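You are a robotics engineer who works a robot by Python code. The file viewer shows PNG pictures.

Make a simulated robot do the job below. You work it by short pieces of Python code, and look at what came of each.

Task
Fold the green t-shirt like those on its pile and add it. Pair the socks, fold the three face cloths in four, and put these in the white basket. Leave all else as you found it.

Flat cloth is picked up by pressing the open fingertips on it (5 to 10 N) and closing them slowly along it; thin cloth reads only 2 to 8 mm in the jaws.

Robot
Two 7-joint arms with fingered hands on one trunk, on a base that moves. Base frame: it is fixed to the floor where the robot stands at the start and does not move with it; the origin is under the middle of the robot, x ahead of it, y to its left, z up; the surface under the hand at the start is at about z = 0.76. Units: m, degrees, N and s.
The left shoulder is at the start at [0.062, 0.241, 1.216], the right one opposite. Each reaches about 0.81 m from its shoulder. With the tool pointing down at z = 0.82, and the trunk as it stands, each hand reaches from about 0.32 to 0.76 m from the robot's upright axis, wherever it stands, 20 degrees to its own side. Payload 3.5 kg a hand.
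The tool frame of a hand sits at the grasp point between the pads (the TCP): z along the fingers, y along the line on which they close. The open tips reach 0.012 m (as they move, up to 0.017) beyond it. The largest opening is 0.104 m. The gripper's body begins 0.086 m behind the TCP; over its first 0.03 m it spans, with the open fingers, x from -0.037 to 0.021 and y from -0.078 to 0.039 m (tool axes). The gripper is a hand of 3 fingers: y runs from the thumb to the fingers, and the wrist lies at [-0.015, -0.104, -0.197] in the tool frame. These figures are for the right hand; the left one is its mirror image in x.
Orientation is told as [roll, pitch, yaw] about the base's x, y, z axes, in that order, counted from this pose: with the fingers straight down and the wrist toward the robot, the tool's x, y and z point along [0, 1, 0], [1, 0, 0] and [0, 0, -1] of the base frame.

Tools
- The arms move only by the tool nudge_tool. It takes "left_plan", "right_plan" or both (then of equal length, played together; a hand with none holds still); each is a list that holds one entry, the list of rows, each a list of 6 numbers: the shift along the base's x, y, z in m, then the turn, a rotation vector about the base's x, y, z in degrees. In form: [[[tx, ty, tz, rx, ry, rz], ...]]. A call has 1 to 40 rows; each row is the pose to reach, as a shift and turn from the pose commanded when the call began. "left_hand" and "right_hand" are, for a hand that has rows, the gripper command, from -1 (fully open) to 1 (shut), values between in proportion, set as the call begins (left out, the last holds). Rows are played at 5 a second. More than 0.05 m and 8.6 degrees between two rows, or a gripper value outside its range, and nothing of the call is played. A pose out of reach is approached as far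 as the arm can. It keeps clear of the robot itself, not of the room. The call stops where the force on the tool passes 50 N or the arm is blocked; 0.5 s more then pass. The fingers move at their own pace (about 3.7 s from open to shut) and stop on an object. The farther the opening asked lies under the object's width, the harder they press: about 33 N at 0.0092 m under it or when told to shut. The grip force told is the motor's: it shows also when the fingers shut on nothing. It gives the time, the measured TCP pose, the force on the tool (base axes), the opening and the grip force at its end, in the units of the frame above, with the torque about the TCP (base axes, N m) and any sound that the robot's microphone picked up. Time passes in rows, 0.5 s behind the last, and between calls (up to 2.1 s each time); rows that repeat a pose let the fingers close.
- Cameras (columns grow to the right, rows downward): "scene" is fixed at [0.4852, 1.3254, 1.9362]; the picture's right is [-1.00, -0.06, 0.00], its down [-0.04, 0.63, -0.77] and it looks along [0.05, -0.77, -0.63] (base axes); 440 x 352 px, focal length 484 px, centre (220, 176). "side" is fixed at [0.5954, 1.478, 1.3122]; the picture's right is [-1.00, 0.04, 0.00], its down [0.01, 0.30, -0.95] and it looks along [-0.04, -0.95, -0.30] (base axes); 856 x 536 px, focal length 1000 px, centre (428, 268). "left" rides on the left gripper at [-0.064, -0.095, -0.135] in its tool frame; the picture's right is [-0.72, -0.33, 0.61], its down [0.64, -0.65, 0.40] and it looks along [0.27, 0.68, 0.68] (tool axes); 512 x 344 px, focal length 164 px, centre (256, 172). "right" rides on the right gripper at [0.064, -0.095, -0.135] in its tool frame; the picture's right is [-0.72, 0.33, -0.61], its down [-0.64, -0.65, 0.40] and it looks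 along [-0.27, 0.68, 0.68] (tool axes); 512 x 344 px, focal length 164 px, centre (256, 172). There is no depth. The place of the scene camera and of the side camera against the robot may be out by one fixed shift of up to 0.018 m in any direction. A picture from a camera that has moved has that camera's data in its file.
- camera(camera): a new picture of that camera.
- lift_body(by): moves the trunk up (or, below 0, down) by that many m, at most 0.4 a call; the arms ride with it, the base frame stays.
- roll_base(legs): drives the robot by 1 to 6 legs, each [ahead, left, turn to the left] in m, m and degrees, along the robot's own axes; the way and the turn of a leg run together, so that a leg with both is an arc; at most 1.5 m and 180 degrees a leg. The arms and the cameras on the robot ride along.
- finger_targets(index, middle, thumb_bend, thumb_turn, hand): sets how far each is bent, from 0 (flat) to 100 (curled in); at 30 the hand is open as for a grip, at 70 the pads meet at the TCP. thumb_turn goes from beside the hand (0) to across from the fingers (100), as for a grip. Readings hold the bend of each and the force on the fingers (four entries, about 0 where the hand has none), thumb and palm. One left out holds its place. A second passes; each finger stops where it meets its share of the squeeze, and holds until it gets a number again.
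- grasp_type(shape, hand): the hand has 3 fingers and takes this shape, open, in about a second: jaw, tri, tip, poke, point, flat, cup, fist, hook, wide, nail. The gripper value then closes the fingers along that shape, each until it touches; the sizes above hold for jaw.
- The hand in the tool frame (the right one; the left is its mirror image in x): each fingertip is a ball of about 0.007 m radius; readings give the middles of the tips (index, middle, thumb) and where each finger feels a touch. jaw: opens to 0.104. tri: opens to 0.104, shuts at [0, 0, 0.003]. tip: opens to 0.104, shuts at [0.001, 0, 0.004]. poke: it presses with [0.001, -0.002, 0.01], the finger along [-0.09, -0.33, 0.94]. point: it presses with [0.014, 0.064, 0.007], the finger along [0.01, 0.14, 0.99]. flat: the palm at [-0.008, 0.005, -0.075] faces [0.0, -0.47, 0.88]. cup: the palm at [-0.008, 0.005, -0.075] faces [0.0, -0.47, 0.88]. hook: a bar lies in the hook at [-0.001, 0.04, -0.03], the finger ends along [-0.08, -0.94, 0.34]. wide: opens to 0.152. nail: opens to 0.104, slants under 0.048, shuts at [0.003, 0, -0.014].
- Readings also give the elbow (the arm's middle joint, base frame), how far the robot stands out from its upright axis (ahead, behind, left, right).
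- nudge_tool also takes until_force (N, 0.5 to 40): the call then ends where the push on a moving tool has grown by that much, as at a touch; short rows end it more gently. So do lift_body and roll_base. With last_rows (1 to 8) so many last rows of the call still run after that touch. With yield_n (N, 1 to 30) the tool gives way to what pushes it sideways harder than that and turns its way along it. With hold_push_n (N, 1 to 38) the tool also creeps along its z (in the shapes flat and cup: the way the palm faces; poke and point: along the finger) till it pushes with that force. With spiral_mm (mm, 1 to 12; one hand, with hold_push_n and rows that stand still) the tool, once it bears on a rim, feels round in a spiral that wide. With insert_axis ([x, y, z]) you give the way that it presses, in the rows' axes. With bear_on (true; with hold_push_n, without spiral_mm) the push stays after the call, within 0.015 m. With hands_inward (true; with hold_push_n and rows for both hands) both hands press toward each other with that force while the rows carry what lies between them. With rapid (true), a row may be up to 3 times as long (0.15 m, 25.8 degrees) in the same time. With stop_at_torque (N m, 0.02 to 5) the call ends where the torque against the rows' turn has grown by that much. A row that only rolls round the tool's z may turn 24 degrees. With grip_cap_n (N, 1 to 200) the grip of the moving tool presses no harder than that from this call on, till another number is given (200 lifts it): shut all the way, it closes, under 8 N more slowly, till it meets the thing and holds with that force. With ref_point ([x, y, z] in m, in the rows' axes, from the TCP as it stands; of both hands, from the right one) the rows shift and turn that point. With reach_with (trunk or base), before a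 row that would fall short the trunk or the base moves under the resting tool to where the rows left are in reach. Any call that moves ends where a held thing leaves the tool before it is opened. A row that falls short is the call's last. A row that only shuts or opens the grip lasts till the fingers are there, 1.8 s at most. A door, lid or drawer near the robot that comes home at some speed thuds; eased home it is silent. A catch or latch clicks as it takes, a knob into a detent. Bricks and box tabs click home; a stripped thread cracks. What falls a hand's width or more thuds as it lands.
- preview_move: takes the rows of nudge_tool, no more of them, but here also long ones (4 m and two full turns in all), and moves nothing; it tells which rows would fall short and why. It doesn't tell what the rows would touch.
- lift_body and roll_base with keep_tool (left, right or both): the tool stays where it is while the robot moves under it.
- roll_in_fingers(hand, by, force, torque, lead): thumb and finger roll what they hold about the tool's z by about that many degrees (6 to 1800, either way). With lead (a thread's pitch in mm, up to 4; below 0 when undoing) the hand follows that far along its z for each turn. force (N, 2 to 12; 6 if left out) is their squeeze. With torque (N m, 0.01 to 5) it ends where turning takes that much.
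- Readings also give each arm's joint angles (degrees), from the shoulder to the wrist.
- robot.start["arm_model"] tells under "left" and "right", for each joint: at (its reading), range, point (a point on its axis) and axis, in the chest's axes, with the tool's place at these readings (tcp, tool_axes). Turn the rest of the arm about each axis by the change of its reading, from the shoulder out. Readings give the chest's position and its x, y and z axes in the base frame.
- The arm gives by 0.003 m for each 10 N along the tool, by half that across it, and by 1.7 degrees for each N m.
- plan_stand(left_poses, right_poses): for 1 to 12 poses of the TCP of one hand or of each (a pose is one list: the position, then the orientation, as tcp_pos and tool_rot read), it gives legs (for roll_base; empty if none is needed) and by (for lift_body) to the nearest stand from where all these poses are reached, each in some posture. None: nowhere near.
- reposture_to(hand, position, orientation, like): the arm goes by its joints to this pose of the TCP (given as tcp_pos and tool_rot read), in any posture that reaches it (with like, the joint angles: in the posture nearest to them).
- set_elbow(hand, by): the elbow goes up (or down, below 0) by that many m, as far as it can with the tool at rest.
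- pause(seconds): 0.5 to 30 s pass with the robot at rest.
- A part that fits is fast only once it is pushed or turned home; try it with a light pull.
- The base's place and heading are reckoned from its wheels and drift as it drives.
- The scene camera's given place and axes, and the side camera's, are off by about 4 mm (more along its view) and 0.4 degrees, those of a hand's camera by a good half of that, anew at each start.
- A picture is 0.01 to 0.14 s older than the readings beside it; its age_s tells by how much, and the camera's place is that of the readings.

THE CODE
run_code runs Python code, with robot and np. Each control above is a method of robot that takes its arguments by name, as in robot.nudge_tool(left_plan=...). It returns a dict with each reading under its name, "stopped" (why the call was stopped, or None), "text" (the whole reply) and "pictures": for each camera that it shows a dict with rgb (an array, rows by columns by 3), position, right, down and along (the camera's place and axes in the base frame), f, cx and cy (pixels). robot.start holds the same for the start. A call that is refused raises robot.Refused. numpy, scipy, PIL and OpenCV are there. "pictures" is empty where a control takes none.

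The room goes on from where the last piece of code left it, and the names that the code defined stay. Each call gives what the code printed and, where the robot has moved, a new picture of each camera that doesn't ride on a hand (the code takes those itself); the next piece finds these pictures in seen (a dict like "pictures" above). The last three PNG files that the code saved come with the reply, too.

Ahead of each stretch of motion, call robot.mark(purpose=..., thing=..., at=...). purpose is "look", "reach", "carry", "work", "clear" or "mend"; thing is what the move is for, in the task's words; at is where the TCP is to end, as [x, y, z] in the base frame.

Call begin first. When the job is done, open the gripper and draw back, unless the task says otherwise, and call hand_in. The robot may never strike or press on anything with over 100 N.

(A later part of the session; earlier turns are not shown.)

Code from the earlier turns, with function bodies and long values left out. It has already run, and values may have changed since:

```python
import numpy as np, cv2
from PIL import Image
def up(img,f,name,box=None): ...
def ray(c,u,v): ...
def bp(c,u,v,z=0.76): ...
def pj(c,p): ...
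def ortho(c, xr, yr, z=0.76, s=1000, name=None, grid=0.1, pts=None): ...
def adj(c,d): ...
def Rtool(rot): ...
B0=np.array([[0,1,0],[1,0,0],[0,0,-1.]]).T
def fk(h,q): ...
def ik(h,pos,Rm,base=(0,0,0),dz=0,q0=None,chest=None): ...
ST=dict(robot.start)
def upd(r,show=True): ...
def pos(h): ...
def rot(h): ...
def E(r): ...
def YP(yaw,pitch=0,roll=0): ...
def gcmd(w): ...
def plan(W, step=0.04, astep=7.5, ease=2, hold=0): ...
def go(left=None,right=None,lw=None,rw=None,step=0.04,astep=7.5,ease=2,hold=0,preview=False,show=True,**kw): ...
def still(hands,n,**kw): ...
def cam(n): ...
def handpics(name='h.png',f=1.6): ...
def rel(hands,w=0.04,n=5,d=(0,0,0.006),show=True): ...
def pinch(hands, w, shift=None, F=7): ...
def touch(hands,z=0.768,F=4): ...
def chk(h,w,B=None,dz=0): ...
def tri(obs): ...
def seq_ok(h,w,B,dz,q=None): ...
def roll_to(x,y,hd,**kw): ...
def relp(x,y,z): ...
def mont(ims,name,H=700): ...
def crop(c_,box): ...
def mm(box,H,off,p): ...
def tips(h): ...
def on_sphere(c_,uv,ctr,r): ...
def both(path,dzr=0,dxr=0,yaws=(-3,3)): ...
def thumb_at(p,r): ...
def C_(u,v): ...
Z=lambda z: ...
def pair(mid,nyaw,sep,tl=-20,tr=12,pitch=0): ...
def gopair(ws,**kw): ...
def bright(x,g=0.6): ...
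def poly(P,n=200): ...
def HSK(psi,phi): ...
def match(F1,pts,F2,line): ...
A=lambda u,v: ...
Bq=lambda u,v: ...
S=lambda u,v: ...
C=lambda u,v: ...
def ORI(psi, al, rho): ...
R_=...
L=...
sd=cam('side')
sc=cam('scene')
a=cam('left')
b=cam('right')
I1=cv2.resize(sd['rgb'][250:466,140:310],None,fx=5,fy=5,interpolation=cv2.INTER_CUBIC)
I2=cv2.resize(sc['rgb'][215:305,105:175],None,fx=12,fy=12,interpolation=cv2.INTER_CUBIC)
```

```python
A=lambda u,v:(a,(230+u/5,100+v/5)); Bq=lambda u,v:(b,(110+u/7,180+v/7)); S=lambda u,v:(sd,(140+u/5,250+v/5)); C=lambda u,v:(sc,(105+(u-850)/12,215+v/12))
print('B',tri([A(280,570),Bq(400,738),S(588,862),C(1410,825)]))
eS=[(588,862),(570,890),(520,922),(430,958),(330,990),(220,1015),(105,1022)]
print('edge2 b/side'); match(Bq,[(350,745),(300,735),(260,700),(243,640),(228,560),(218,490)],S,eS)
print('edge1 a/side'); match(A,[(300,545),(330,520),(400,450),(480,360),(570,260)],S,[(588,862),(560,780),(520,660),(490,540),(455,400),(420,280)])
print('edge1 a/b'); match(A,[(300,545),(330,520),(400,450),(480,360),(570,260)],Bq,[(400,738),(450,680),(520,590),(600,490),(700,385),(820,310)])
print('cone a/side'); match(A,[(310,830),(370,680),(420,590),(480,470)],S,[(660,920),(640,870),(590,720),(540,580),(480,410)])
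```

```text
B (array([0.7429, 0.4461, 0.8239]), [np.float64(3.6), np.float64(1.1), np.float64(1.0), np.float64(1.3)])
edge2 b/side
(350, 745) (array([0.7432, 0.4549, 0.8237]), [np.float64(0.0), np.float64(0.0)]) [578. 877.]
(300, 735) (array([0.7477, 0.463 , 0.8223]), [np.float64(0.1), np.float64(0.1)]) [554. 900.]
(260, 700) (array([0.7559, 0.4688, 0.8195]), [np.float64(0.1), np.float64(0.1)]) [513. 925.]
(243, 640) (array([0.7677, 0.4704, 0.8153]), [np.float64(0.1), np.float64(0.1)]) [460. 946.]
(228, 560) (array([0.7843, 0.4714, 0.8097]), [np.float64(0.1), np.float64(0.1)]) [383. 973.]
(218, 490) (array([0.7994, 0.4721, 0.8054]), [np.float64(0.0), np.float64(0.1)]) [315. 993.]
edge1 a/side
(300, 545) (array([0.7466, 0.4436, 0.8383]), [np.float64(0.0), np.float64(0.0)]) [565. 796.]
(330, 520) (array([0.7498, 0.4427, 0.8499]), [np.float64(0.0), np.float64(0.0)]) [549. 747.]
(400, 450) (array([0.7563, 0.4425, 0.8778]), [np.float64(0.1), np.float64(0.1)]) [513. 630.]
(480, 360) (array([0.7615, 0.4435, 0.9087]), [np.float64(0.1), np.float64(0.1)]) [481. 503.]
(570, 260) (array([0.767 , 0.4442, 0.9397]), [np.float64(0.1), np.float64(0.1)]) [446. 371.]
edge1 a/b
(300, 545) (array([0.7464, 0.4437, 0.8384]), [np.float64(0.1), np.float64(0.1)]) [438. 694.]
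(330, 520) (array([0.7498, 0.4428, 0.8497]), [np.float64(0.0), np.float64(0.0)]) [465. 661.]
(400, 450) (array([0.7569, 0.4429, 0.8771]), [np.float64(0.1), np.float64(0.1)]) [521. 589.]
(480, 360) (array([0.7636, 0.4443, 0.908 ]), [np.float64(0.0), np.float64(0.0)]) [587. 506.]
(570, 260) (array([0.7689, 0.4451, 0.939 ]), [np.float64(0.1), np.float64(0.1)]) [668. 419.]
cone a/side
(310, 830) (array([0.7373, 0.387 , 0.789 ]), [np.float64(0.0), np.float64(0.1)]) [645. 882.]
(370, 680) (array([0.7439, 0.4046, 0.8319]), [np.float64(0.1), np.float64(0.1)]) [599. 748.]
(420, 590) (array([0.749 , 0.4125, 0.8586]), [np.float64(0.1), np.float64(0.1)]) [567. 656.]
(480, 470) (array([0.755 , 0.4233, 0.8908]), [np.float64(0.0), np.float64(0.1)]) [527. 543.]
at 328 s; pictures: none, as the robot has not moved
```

```python
rg=HSK(0,23)
L=[((0.715,0.456,0.858),HSK(-3,23)),((0.768,0.461,0.843),rg)]
go(left=L,step=0.015,preview=True)
robot.mark(purpose='mend',thing='purple face cloth',at=[0.768,0.461,0.843])
go(left=L,step=0.015)
a,b=handpics(); print(tips('left'))
up(np.concatenate([bright(a['rgb'][110:310,200:400]),bright(b['rgb'][144:344,80:280])],1),4,'h.png')
```

```text
9 rows every row is in reach
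left fingertips at the last pose, as now bent (base frame): [[0.774, 0.494, 0.848], [0.767, 0.493, 0.83], [0.771, 0.428, 0.842]]
t 330.3 stopped: None base [0.1782, 0.3868, -0.8]
  left [0.768, 0.4611, 0.8427] [-66.8, 0.0, 90.0] F [2.7, 0.5, -0.2] w 0.0504 g 0.1 el [0.4, 0.562, 0.968]
  right [0.7834, 0.4244, 1.0001] [0.1, -11.9, -40.1] F [-0.6, -0.6, 0.4] w 0.0 g 32.8 el [0.51, 0.271, 1.181]
   ["left joints allow a turn about the tool's z of: [290.0, 0.0]"]
[[0.77442101 0.4931     0.8477814 ]
 [0.76694922 0.4927     0.82933303]
 [0.77159777 0.4281     0.84170198]]
at 330 s; pictures: scene, side, h.png
```

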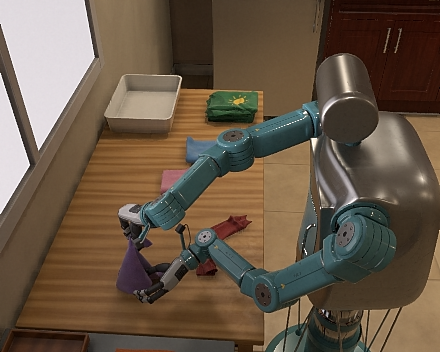

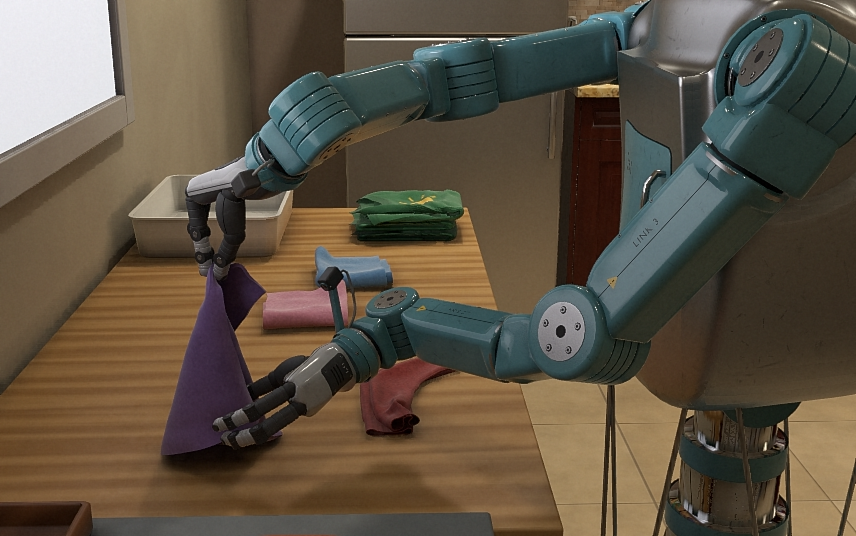

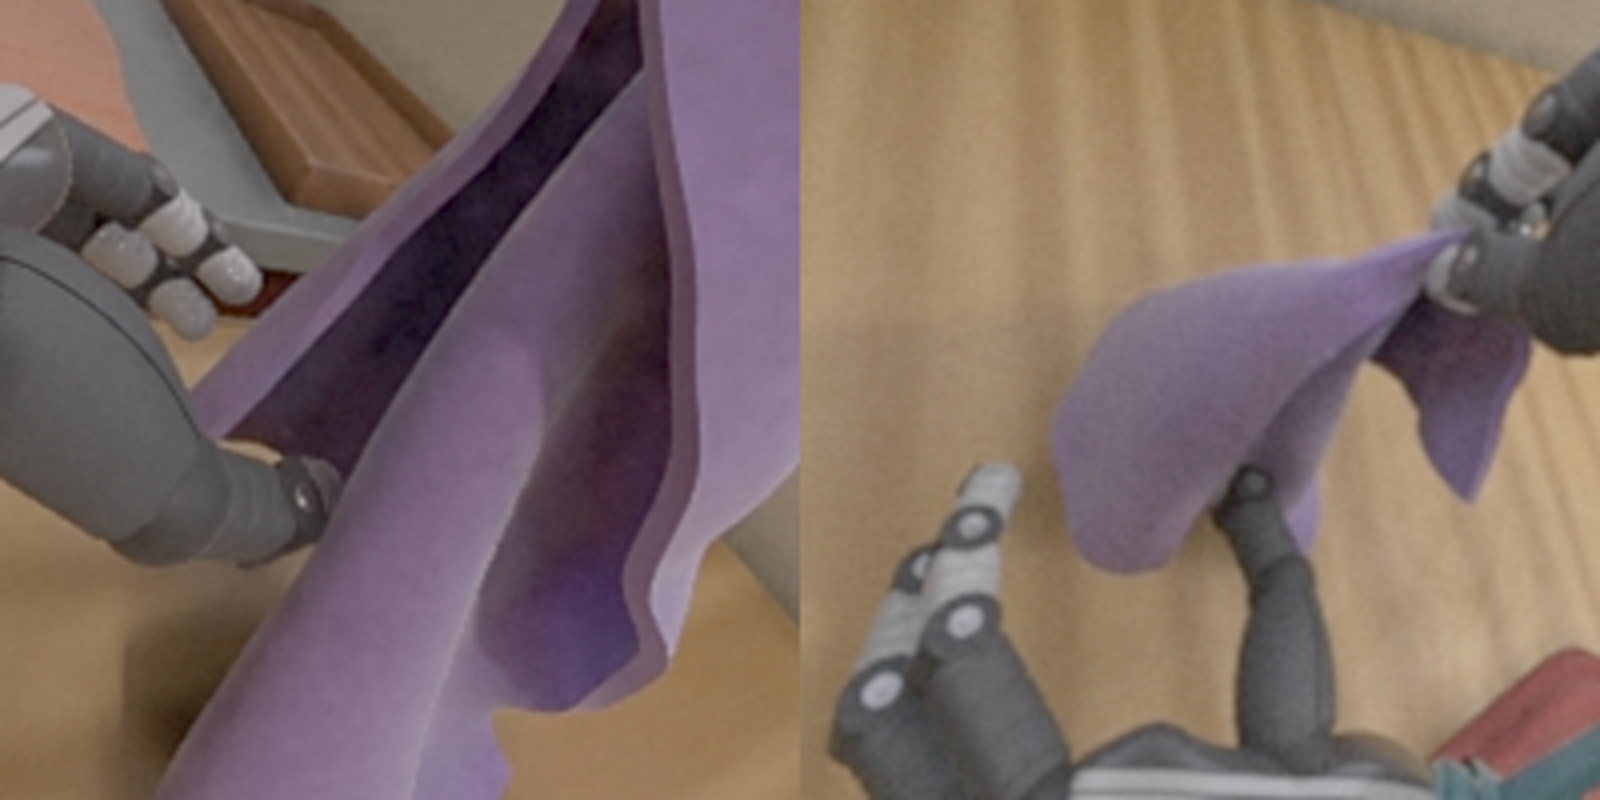

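```python
upd(robot.nudge_tool(left_plan=[[[0,0.002,0,0,0,0],[0,0.003,0,0,0,0],[0,0.003,0,0,0,0]]],left_hand=1))
a,b=handpics(); print(tips('left'))
if ST['left_width']>0.01 if 'left_width' in ST else False: print('still open')
print([k for k in ST if k.startswith('left')])
up(np.concatenate([bright(a['rgb'][110:310,200:400]),bright(b['rgb'][144:344,80:280])],1),4,'h.png')
```

```text
t 331.8 stopped: None base [0.1782, 0.3868, -0.8]
  left [0.7687, 0.4641, 0.8426] [-66.7, 0.0, 90.1] F [3.2, 0.3, -0.2] w 0.0287 g 0.0 el [0.4, 0.564, 0.968]
  right [0.7834, 0.4243, 1.0004] [0.1, -11.9, -40.1] F [-0.9, -0.4, 0.5] w 0.0 g 32.8 el [0.51, 0.271, 1.181]
   ["left joints allow a turn about the tool's z of: [360.0, 0.0]"]
[[0.774636   0.48241039 0.84634481]
 [0.76833014 0.48389938 0.83120318]
 [0.7714305  0.44030473 0.84100643]]
['left_tcp_pos', 'left_tool_rot', 'left_contact_force', 'left_ft_torque', 'left_gripper_width', 'left_gripper_force', 'left_shape', 'left_bend', 'left_finger forces', 'left_fingertips', 'left_joint angles', 'left_elbow', "left joints allow a turn about the tool's z of", 'left_mean force', 'left hand out of reach, approached as far as the arm can']
at 332 s; pictures: scene, side, h.png
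```

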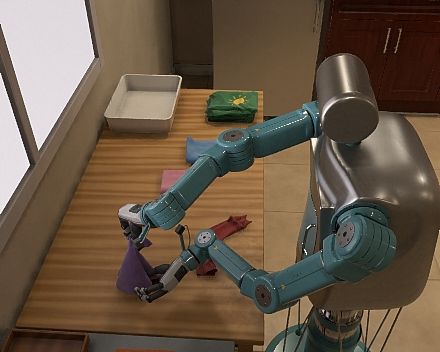

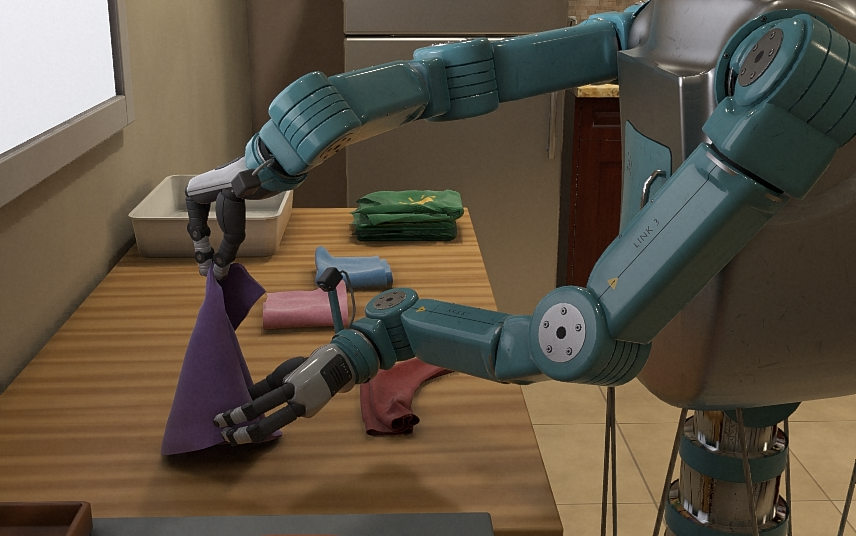

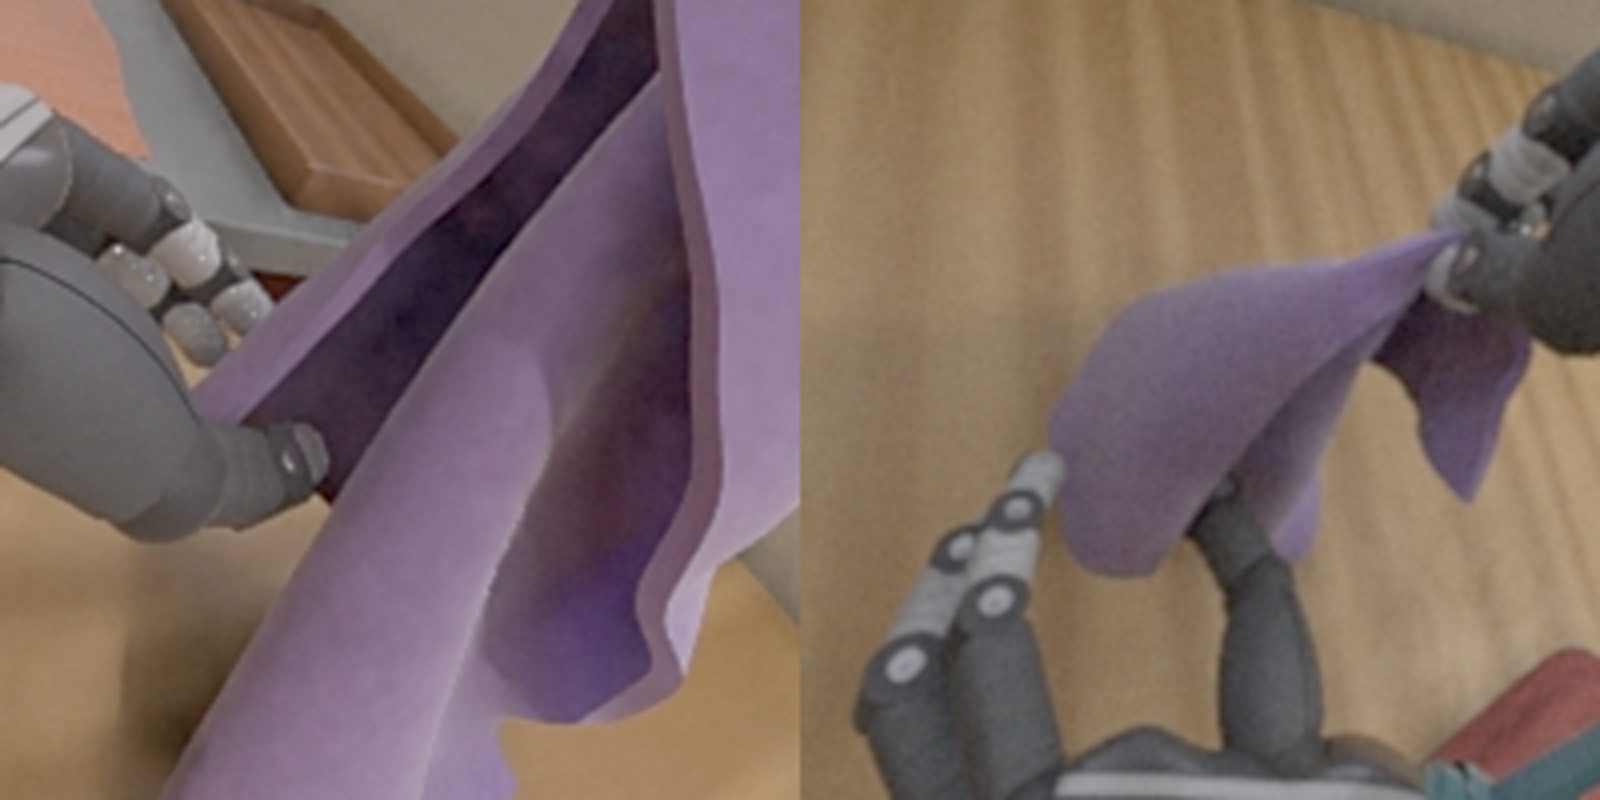

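```python
a,b=handpics()
up(np.concatenate([bright(a['rgb'][110:310,200:400]),bright(b['rgb'][144:344,80:280])],1),4,'h.png')
L=[((0.775,0.47,0.915),YP(58,-3,-50)),((0.795,0.47,0.99),YP(20,-8,-25)),((0.82,0.465,1.055),YP(-17,-12,0))]
R_=[((0.80,0.386,1.043),YP(-25,-12)),((0.815,0.332,1.06),YP(-5,-12)),((0.82,0.309,1.055),YP(10,-12))]
for (pl,rl),(pr,rr) in zip(L,R_):
    P=lambda p,r,v:np.array(p)+r.apply(B0@np.array(v))
    lc=P(pl,rl,(-0.064,-0.095,-0.135)); lw=P(pl,rl,(0.015,-0.104,-0.197)); rc=P(pr,rr,(0.064,-0.095,-0.135)); rw=P(pr,rr,(-0.015,-0.104,-0.197))
    print(np.linalg.norm(np.array(pl)-pr).round(3),lc.round(2),rc.round(2),[np.linalg.norm(x-y).round(3) for x,y in((lc,rc),(lc,rw),(lw,rc),(lw,rw))])
go(left=L,right=R_,step=0.02,astep=6,preview=True)
```

```text
0.155 [0.67 0.42 1.05] [0.72 0.5  1.16] [np.float64(0.144), np.float64(0.169), np.float64(0.192), np.float64(0.209)]
0.156 [0.69 0.43 1.12] [0.7  0.41 1.17] [np.float64(0.055), np.float64(0.147), np.float64(0.128), np.float64(0.208)]
0.156 [0.69 0.44 1.17] [0.69 0.35 1.17] [np.float64(0.088), np.float64(0.18), np.float64(0.18), np.float64(0.252)]
22 rows every row is in reach
left fingertips at the last pose, as now bent (base frame): [[0.82, 0.458, 1.052], [0.823, 0.476, 1.052], [0.811, 0.468, 1.049]]
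right fingertips at the last pose, as now bent (base frame): [[0.823, 0.316, 1.052], [0.828, 0.303, 1.052], [0.811, 0.307, 1.05]]
at 334 s; pictures: scene, side, h.png
```

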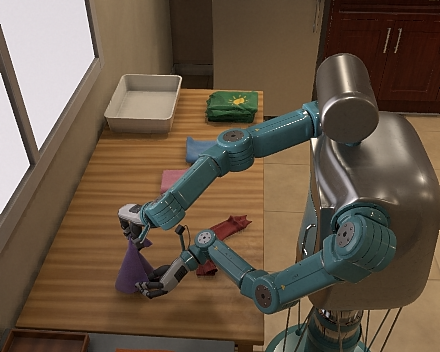

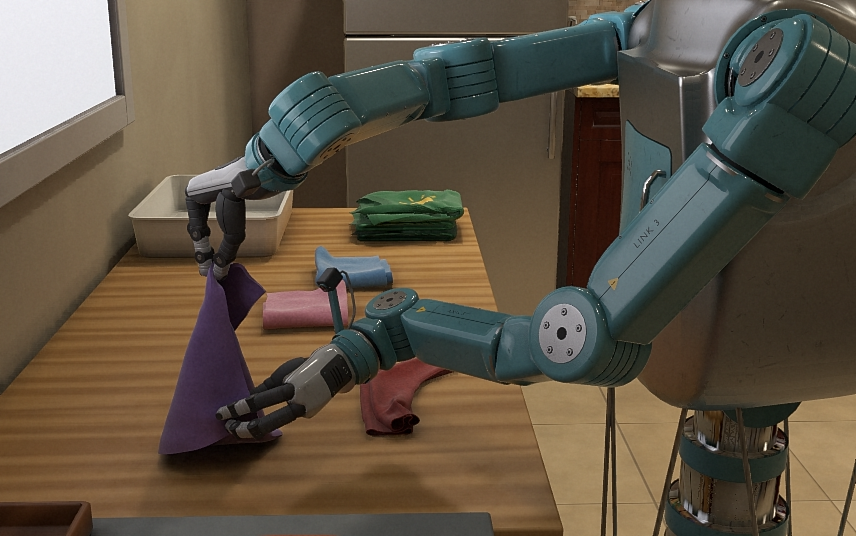

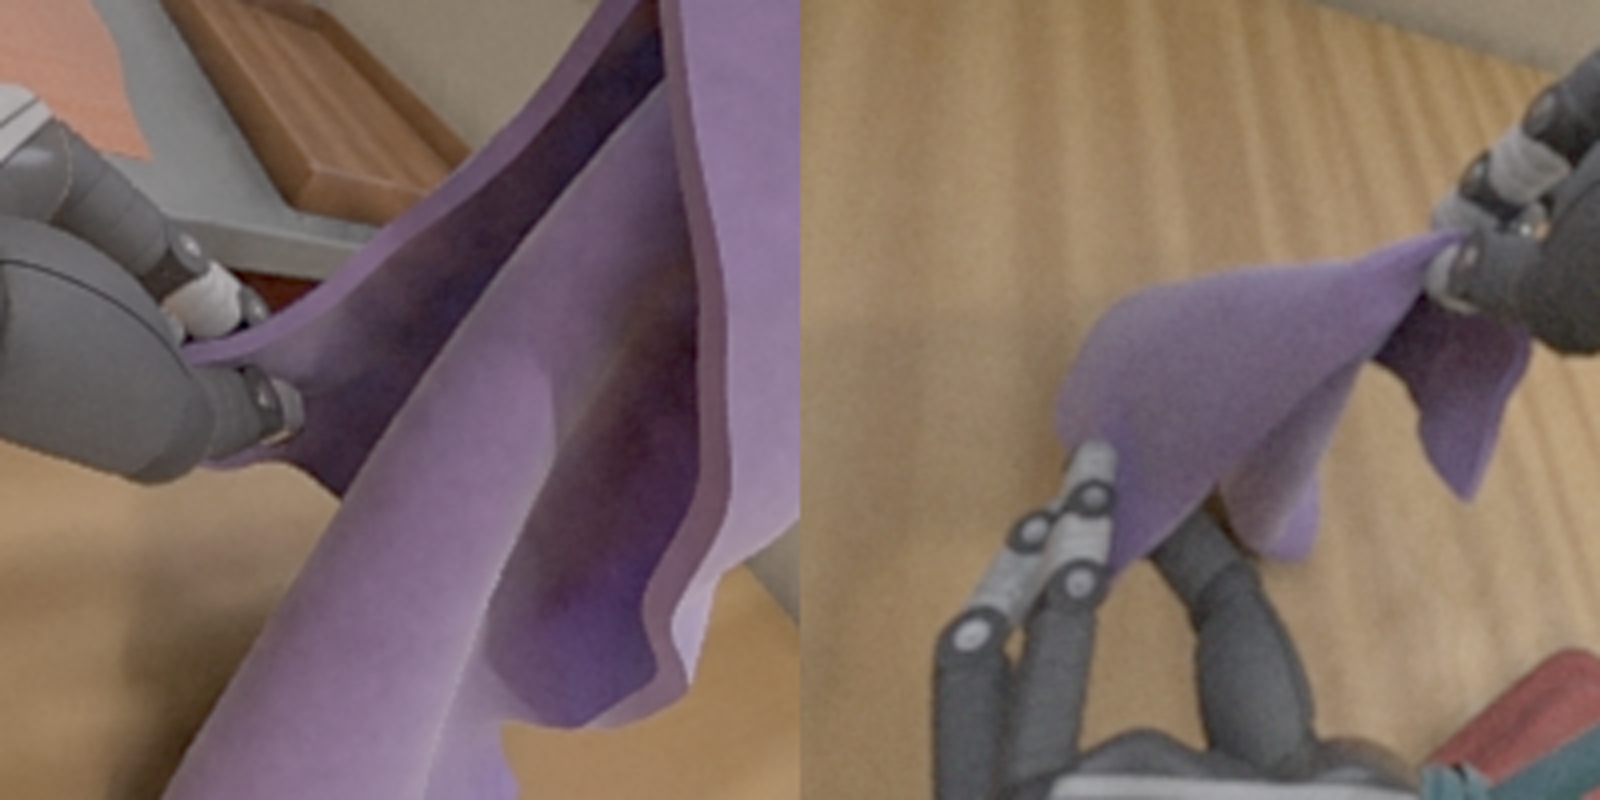

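```python
L=[((0.775,0.47,0.915),YP(56,-3,-50)),((0.795,0.47,0.99),YP(12,-8,-22)),((0.82,0.465,1.045),YP(-17,-12,0))]
R_=[((0.80,0.386,1.043),YP(-18,-12)),((0.815,0.332,1.06),YP(8,-12)),((0.82,0.309,1.055),YP(12,-12))]
for (pl,rl),(pr,rr) in zip(L,R_):
    lc=P(pl,rl,(-0.064,-0.095,-0.135)); rc=P(pr,rr,(0.064,-0.095,-0.135)); print(np.linalg.norm(lc-rc))
robot.mark(purpose='mend',thing='purple face cloth',at=[0.82,0.465,1.045])
go(left=L,right=R_,step=0.02,astep=6,ease=3)
a,b=handpics()
```

```text
0.1326202918586651
0.07597877268068719
0.09330396396838528
t 338.8 stopped: None base [0.1782, 0.3868, -0.8]
  left [0.819, 0.4647, 1.0459] [-0.5, -12.1, -17.0] F [1.1, 0.4, -0.3] w 0.0 g 33.1 el [0.515, 0.729, 1.137]
  right [0.82, 0.3094, 1.0553] [0.0, -12.2, 12.0] F [-1.4, -0.6, 0.9] w 0.0 g 32.9 el [0.519, 0.04, 1.193]
   ["left joints allow a turn about the tool's z of: [80.0, -100.0]", "right joints allow a turn about the tool's z of: [90.0, -80.0]"]
at 339 s; pictures: scene, side, h.png
```

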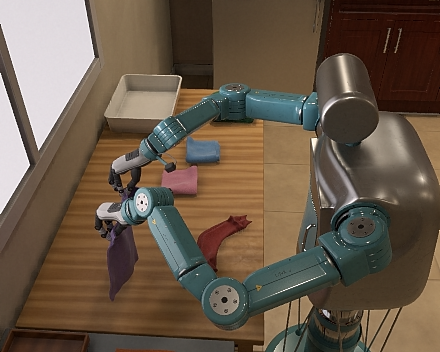

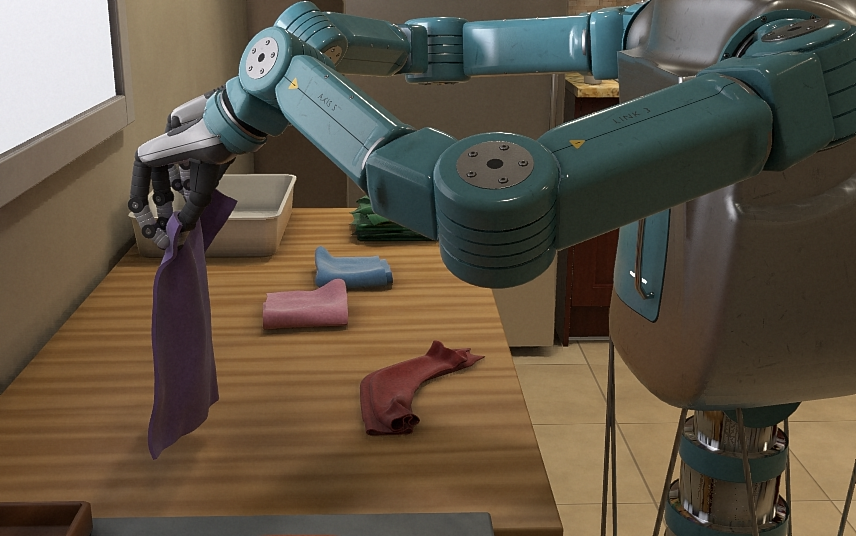

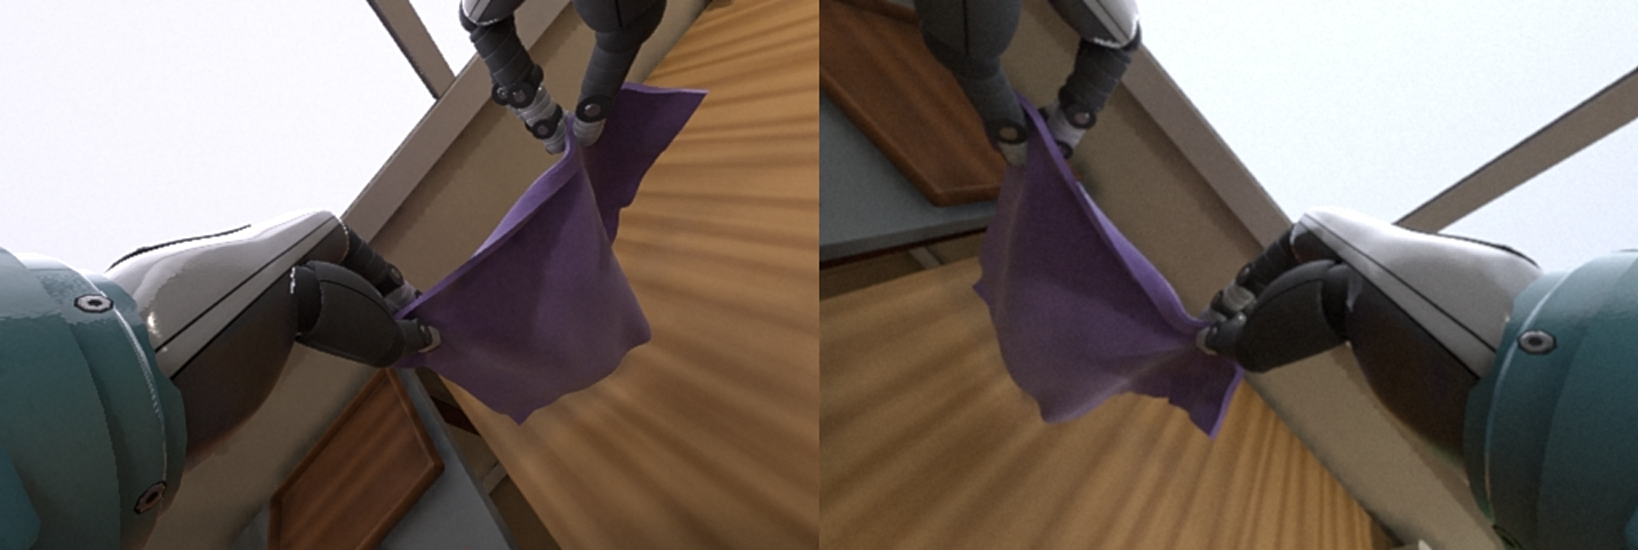

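```python
sd=cam('side'); sc=cam('scene'); a=cam('left'); b=cam('right')
up(bright(a['rgb'][45:275,235:450],0.5),4.5,'a.png')
up(bright(b['rgb'][50:285,85:280],0.5),4.5,'b.png')
I1=cv2.resize(sd['rgb'][180:470,120:260],None,fx=4,fy=4,interpolation=cv2.INTER_CUBIC); I2=cv2.resize(sc['rgb'][165:310,90:165],None,fx=8,fy=8,interpolation=cv2.INTER_CUBIC)
Image.fromarray(bright(np.concatenate([I1,I2],1))).save('s.png')
```

```text
at 341 s; pictures: a.png, b.png, s.png
```

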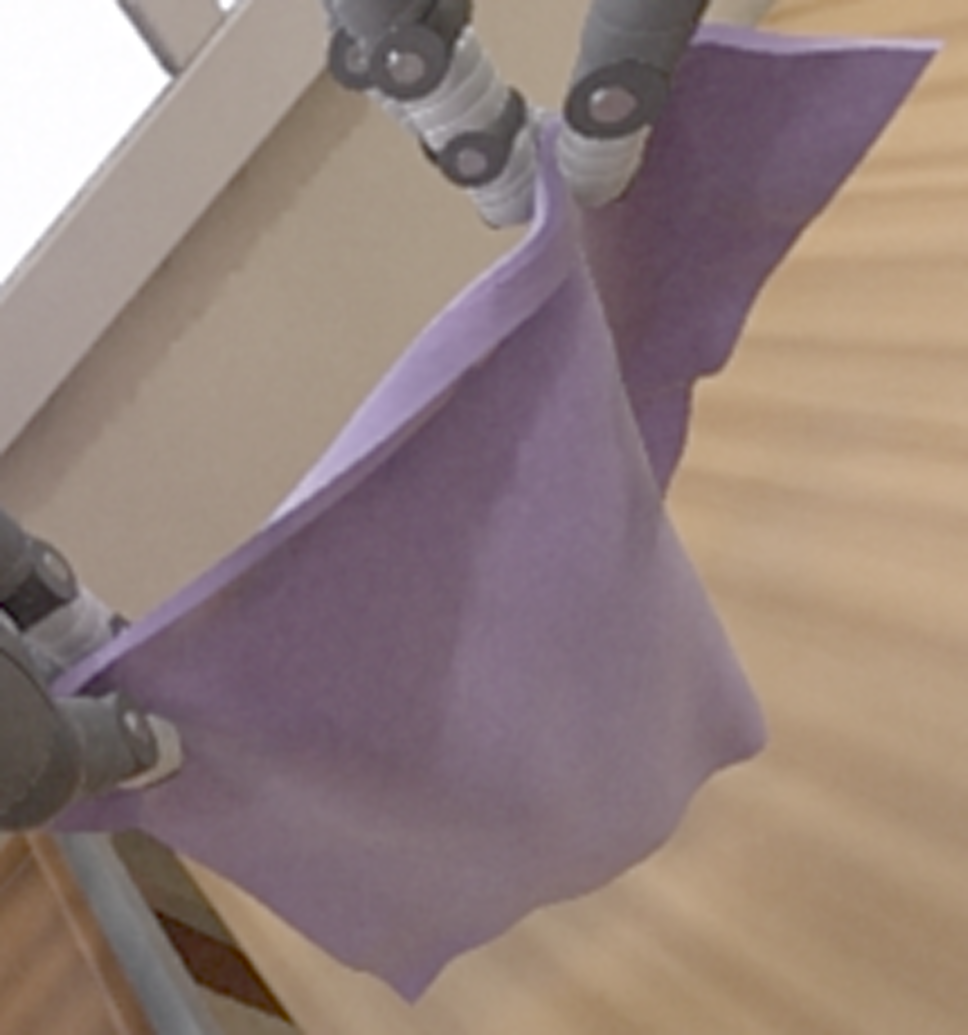

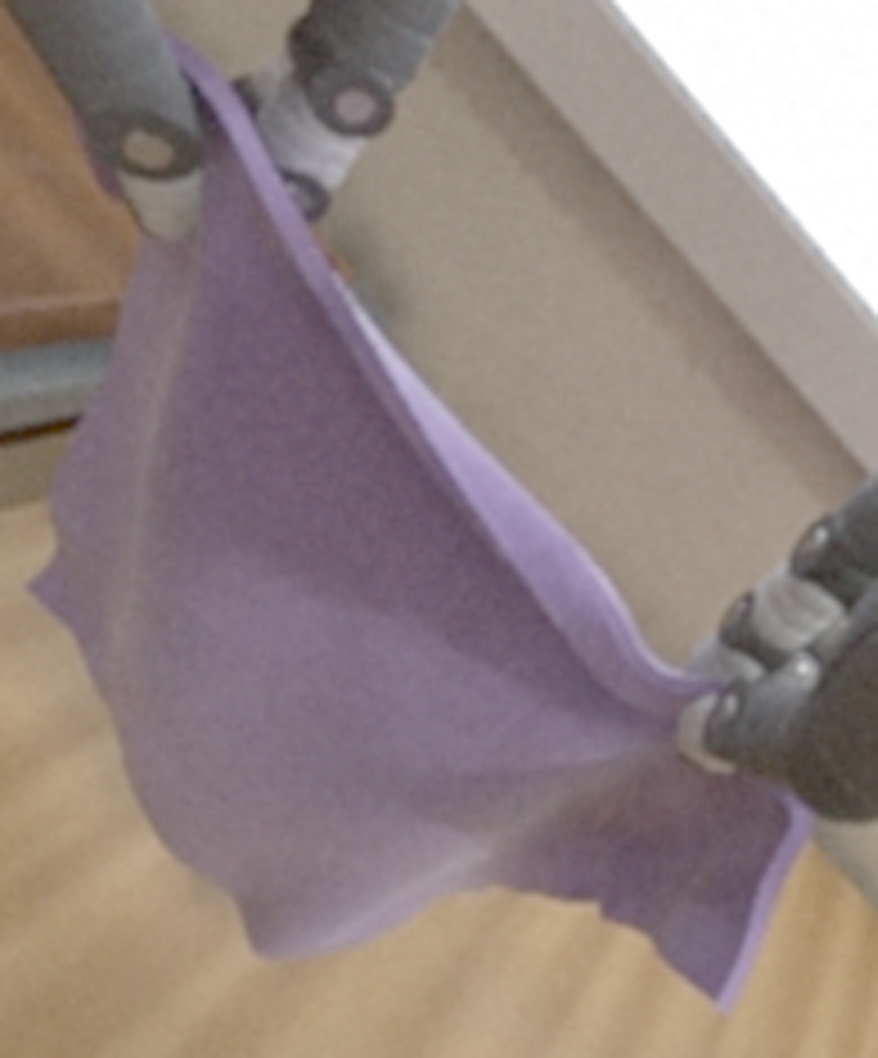

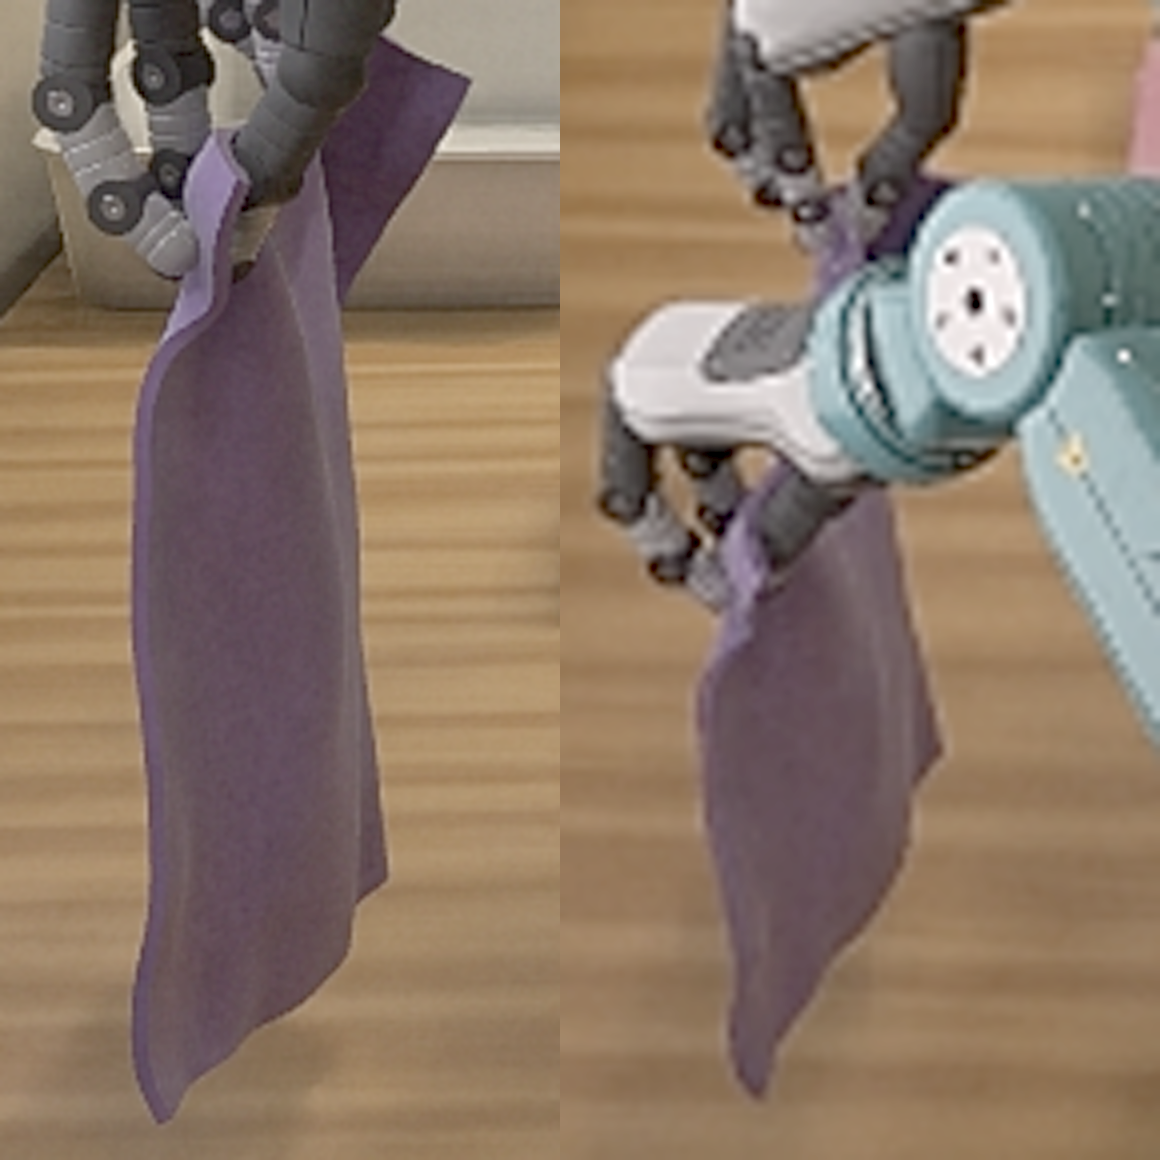

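```python
A=lambda u,v:(a,(235+u/4.5,45+v/4.5)); Bq=lambda u,v:(b,(85+u/4.5,50+v/4.5)); S=lambda u,v:(sd,(120+u/4,180+v/4)); C=lambda u,v:(sc,(90+(u-560)/8,165+v/8))
print('BL',tri([A(413,1002),Bq(28,585),S(165,1123),C(760,1100)]))
print('bulge',tri([A(762,748),Bq(265,958),S(388,878),C(942,752)]))
print('TR',tri([A(942,42),Bq(725,1008),S(472,80)]))
print('e',tri([A(718,372),Bq(603,912)]))
print('TL',tri([S(248,182),C(755,600)]))
```

```text
BL (array([0.8369, 0.504 , 0.8065]), [np.float64(2.0), np.float64(2.3), np.float64(2.0), np.float64(1.1)])
bulge (array([0.8055, 0.3328, 0.7973]), [np.float64(0.8), np.float64(1.4), np.float64(2.2), np.float64(1.3)])
TR (array([0.7743, 0.2695, 1.0364]), [np.float64(3.7), np.float64(1.7), np.float64(1.5)])
e (array([0.826 , 0.2728, 0.9442]), [np.float64(0.1), np.float64(0.1)])
TL (array([0.7977, 0.5127, 1.069 ]), [np.float64(2.2), np.float64(0.9)])
at 341 s; pictures: none, as the robot has not moved
```

```python
def two(x,z,p=-12,dz=-0.017,yl=0.466,yr=0.309): return ((x,yl,z+dz),YP(-17,p)),((x,yr,z),YP(12,p))
robot.mark(purpose='work',thing='purple face cloth',at=[0.655,0.466,0.88])
ws=[two(0.808,1.032),two(0.778,1.013),two(0.748,0.993),two(0.713,0.962),two(0.68,0.925,-10),two(0.655,0.895,-8)]
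gopair(ws,step=0.018,preview=True)
gopair(ws,step=0.018)
sd=cam('side'); sc=cam('scene'); a,b=handpics()
I1=cv2.resize(sd['rgb'][300:500,110:400],None,fx=3.6,fy=3.6,interpolation=cv2.INTER_CUBIC); I2=cv2.resize(sc['rgb'][215:315,100:210],None,fx=7.2,fy=7.2,interpolation=cv2.INTER_CUBIC)
Image.fromarray(bright(np.concatenate([I1,I2],1))).save('s.png')
```

```text
15 rows every row is in reach
left fingertips at the last pose, as now bent (base frame): [[0.657, 0.46, 0.874], [0.658, 0.478, 0.875], [0.648, 0.469, 0.873]]
right fingertips at the last pose, as now bent (base frame): [[0.657, 0.316, 0.891], [0.662, 0.302, 0.892], [0.646, 0.307, 0.89]]
t 344.6 stopped: None base [0.1782, 0.3868, -0.8]
  left [0.6557, 0.467, 0.8769] [0.4, -8.0, -17.0] F [0.6, -0.5, 0.1] w 0.0 g 33.0 el [0.438, 0.781, 1.043]
  right [0.6552, 0.3092, 0.8948] [0.2, -8.2, 12.0] F [-0.8, 0.0, 0.6] w 0.0 g 32.8 el [0.474, -0.006, 1.107]
   ["left joints allow a turn about the tool's z of: [220.0, -60.0]", "right joints allow a turn about the tool's z of: [100.0, -60.0]"]
at 345 s; pictures: scene, side, h.png, s.png
```

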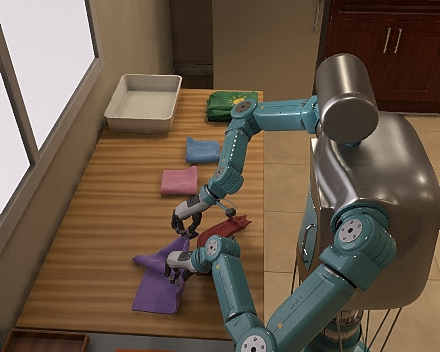

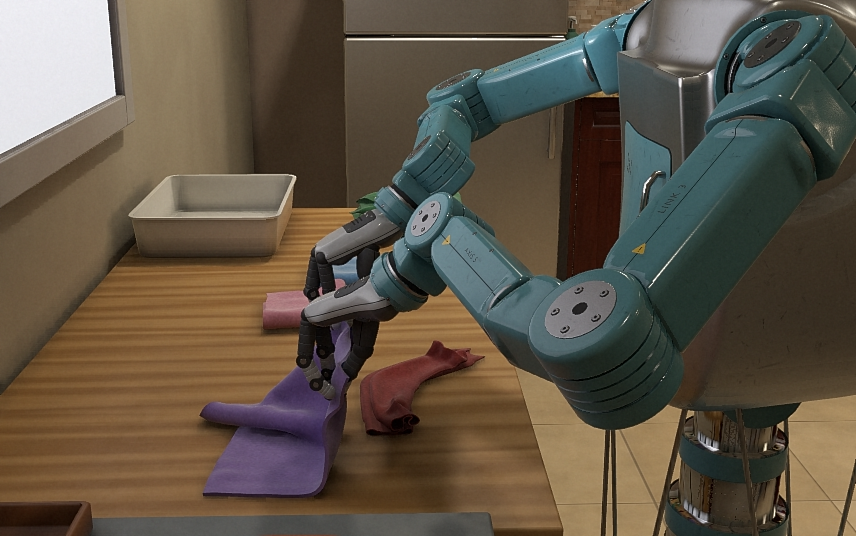

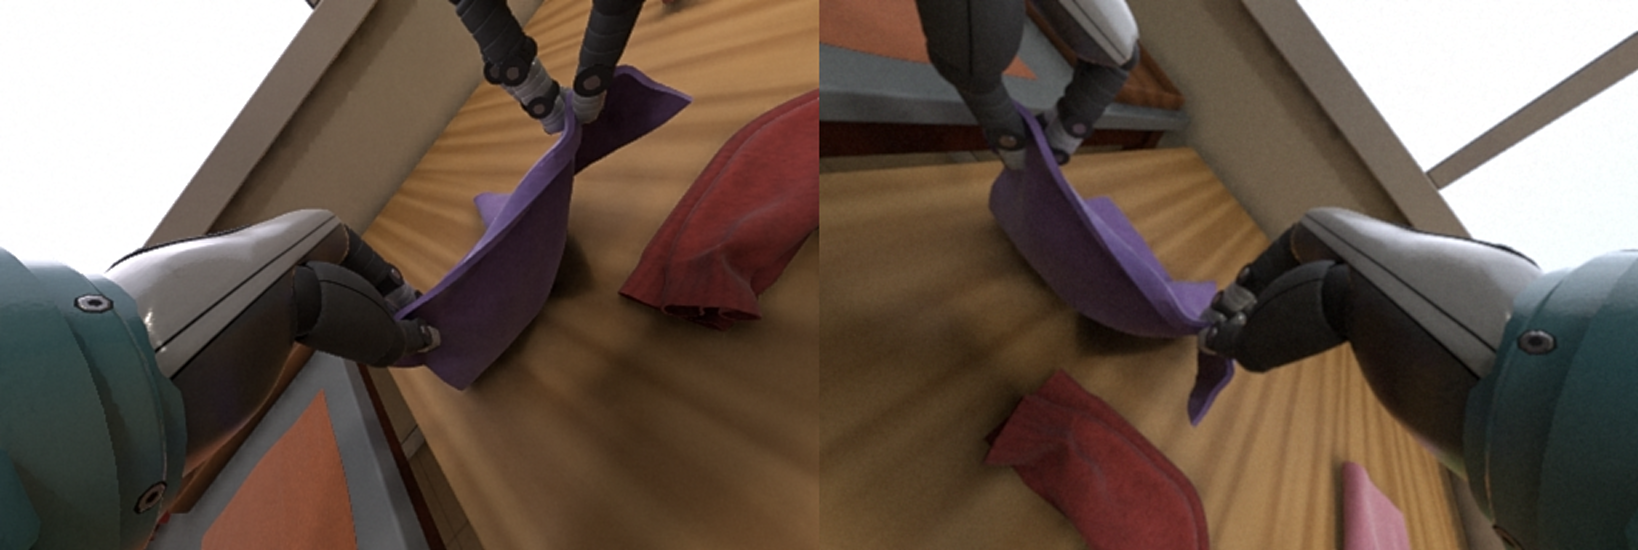

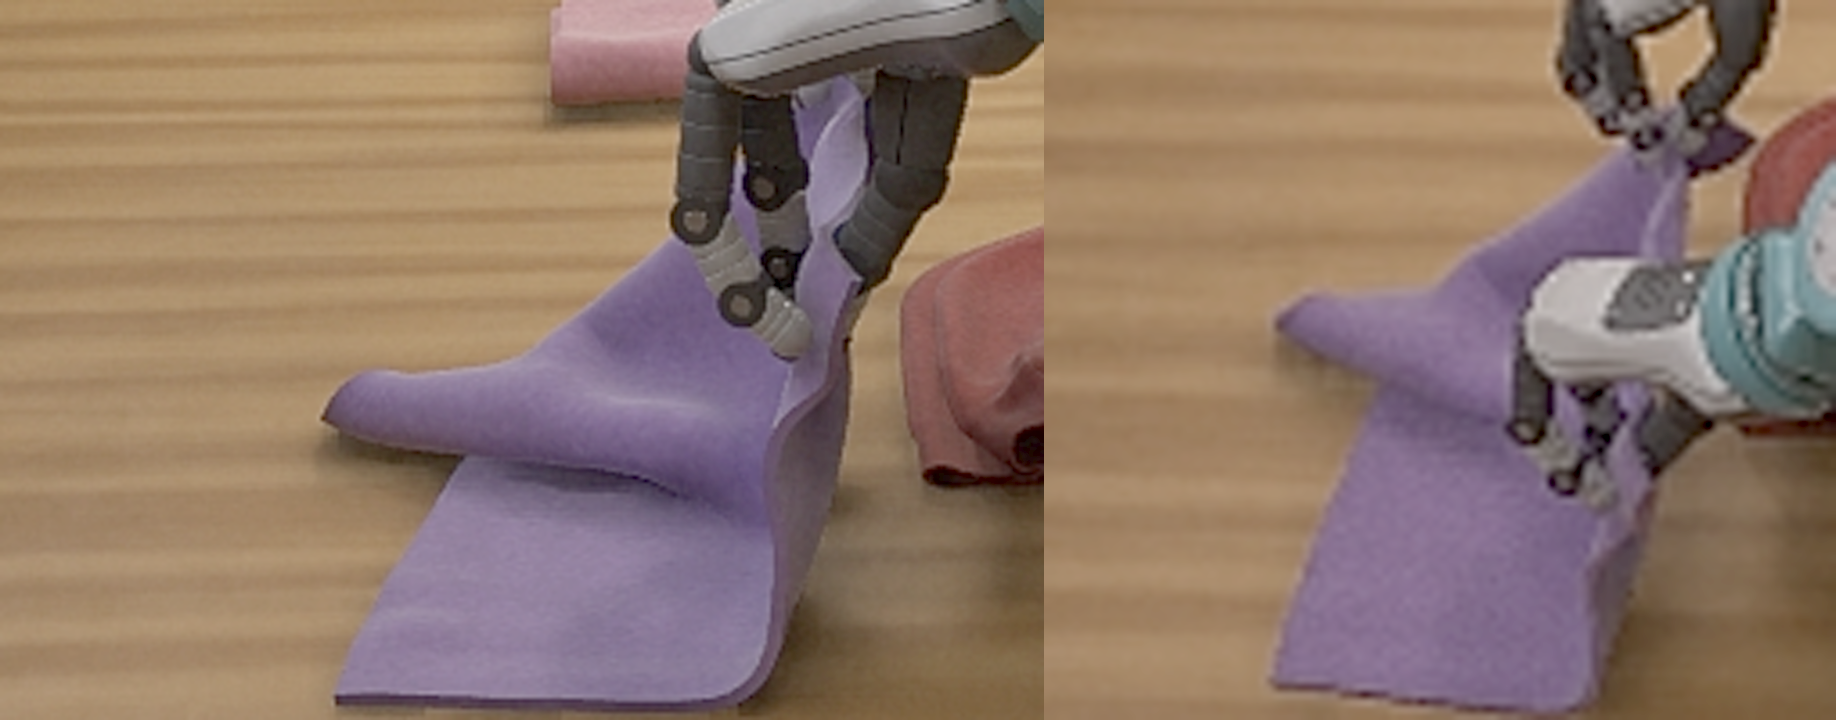

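```python
def two(x,z,p=-12,dy=0,dz=-0.017,yl=0.466,yr=0.309): return ((x,yl+dy,z+dz),YP(-17,p)),((x,yr+dy,z),YP(12,p))
robot.mark(purpose='mend',thing='purple face cloth',at=[0.845,0.336,1.03])
ws=[two(0.70,0.95,-10),two(0.77,1.015,-12,-0.015),two(0.82,1.05,-12,-0.07),two(0.845,1.045,-14,-0.135)]
gopair(ws,step=0.025,ease=3,preview=True)
gopair(ws,step=0.025,ease=3)
sd=cam('side'); sc=cam('scene'); a,b=handpics()
```

```text
16 rows every row is in reach
left fingertips at the last pose, as now bent (base frame): [[0.846, 0.324, 1.025], [0.848, 0.342, 1.026], [0.838, 0.333, 1.024]]
right fingertips at the last pose, as now bent (base frame): [[0.847, 0.18, 1.042], [0.852, 0.167, 1.043], [0.836, 0.172, 1.039]]
t 348.5 stopped: None base [0.1782, 0.3868, -0.8]
  left [0.8451, 0.3302, 1.0282] [-0.2, -14.1, -16.6] F [0.1, 0.4, -0.5] w 0.0 g 33.0 el [0.534, 0.603, 1.146]
  right [0.8448, 0.1732, 1.0448] [-0.1, -13.5, 12.0] F [-1.7, -0.7, 1.0] w 0.0 g 32.6 el [0.477, -0.035, 1.19]
   ["left joints allow a turn about the tool's z of: [60.0, -50.0]", "right joints allow a turn about the tool's z of: [110.0, -70.0]"]
at 349 s; pictures: scene, side, h.png
```

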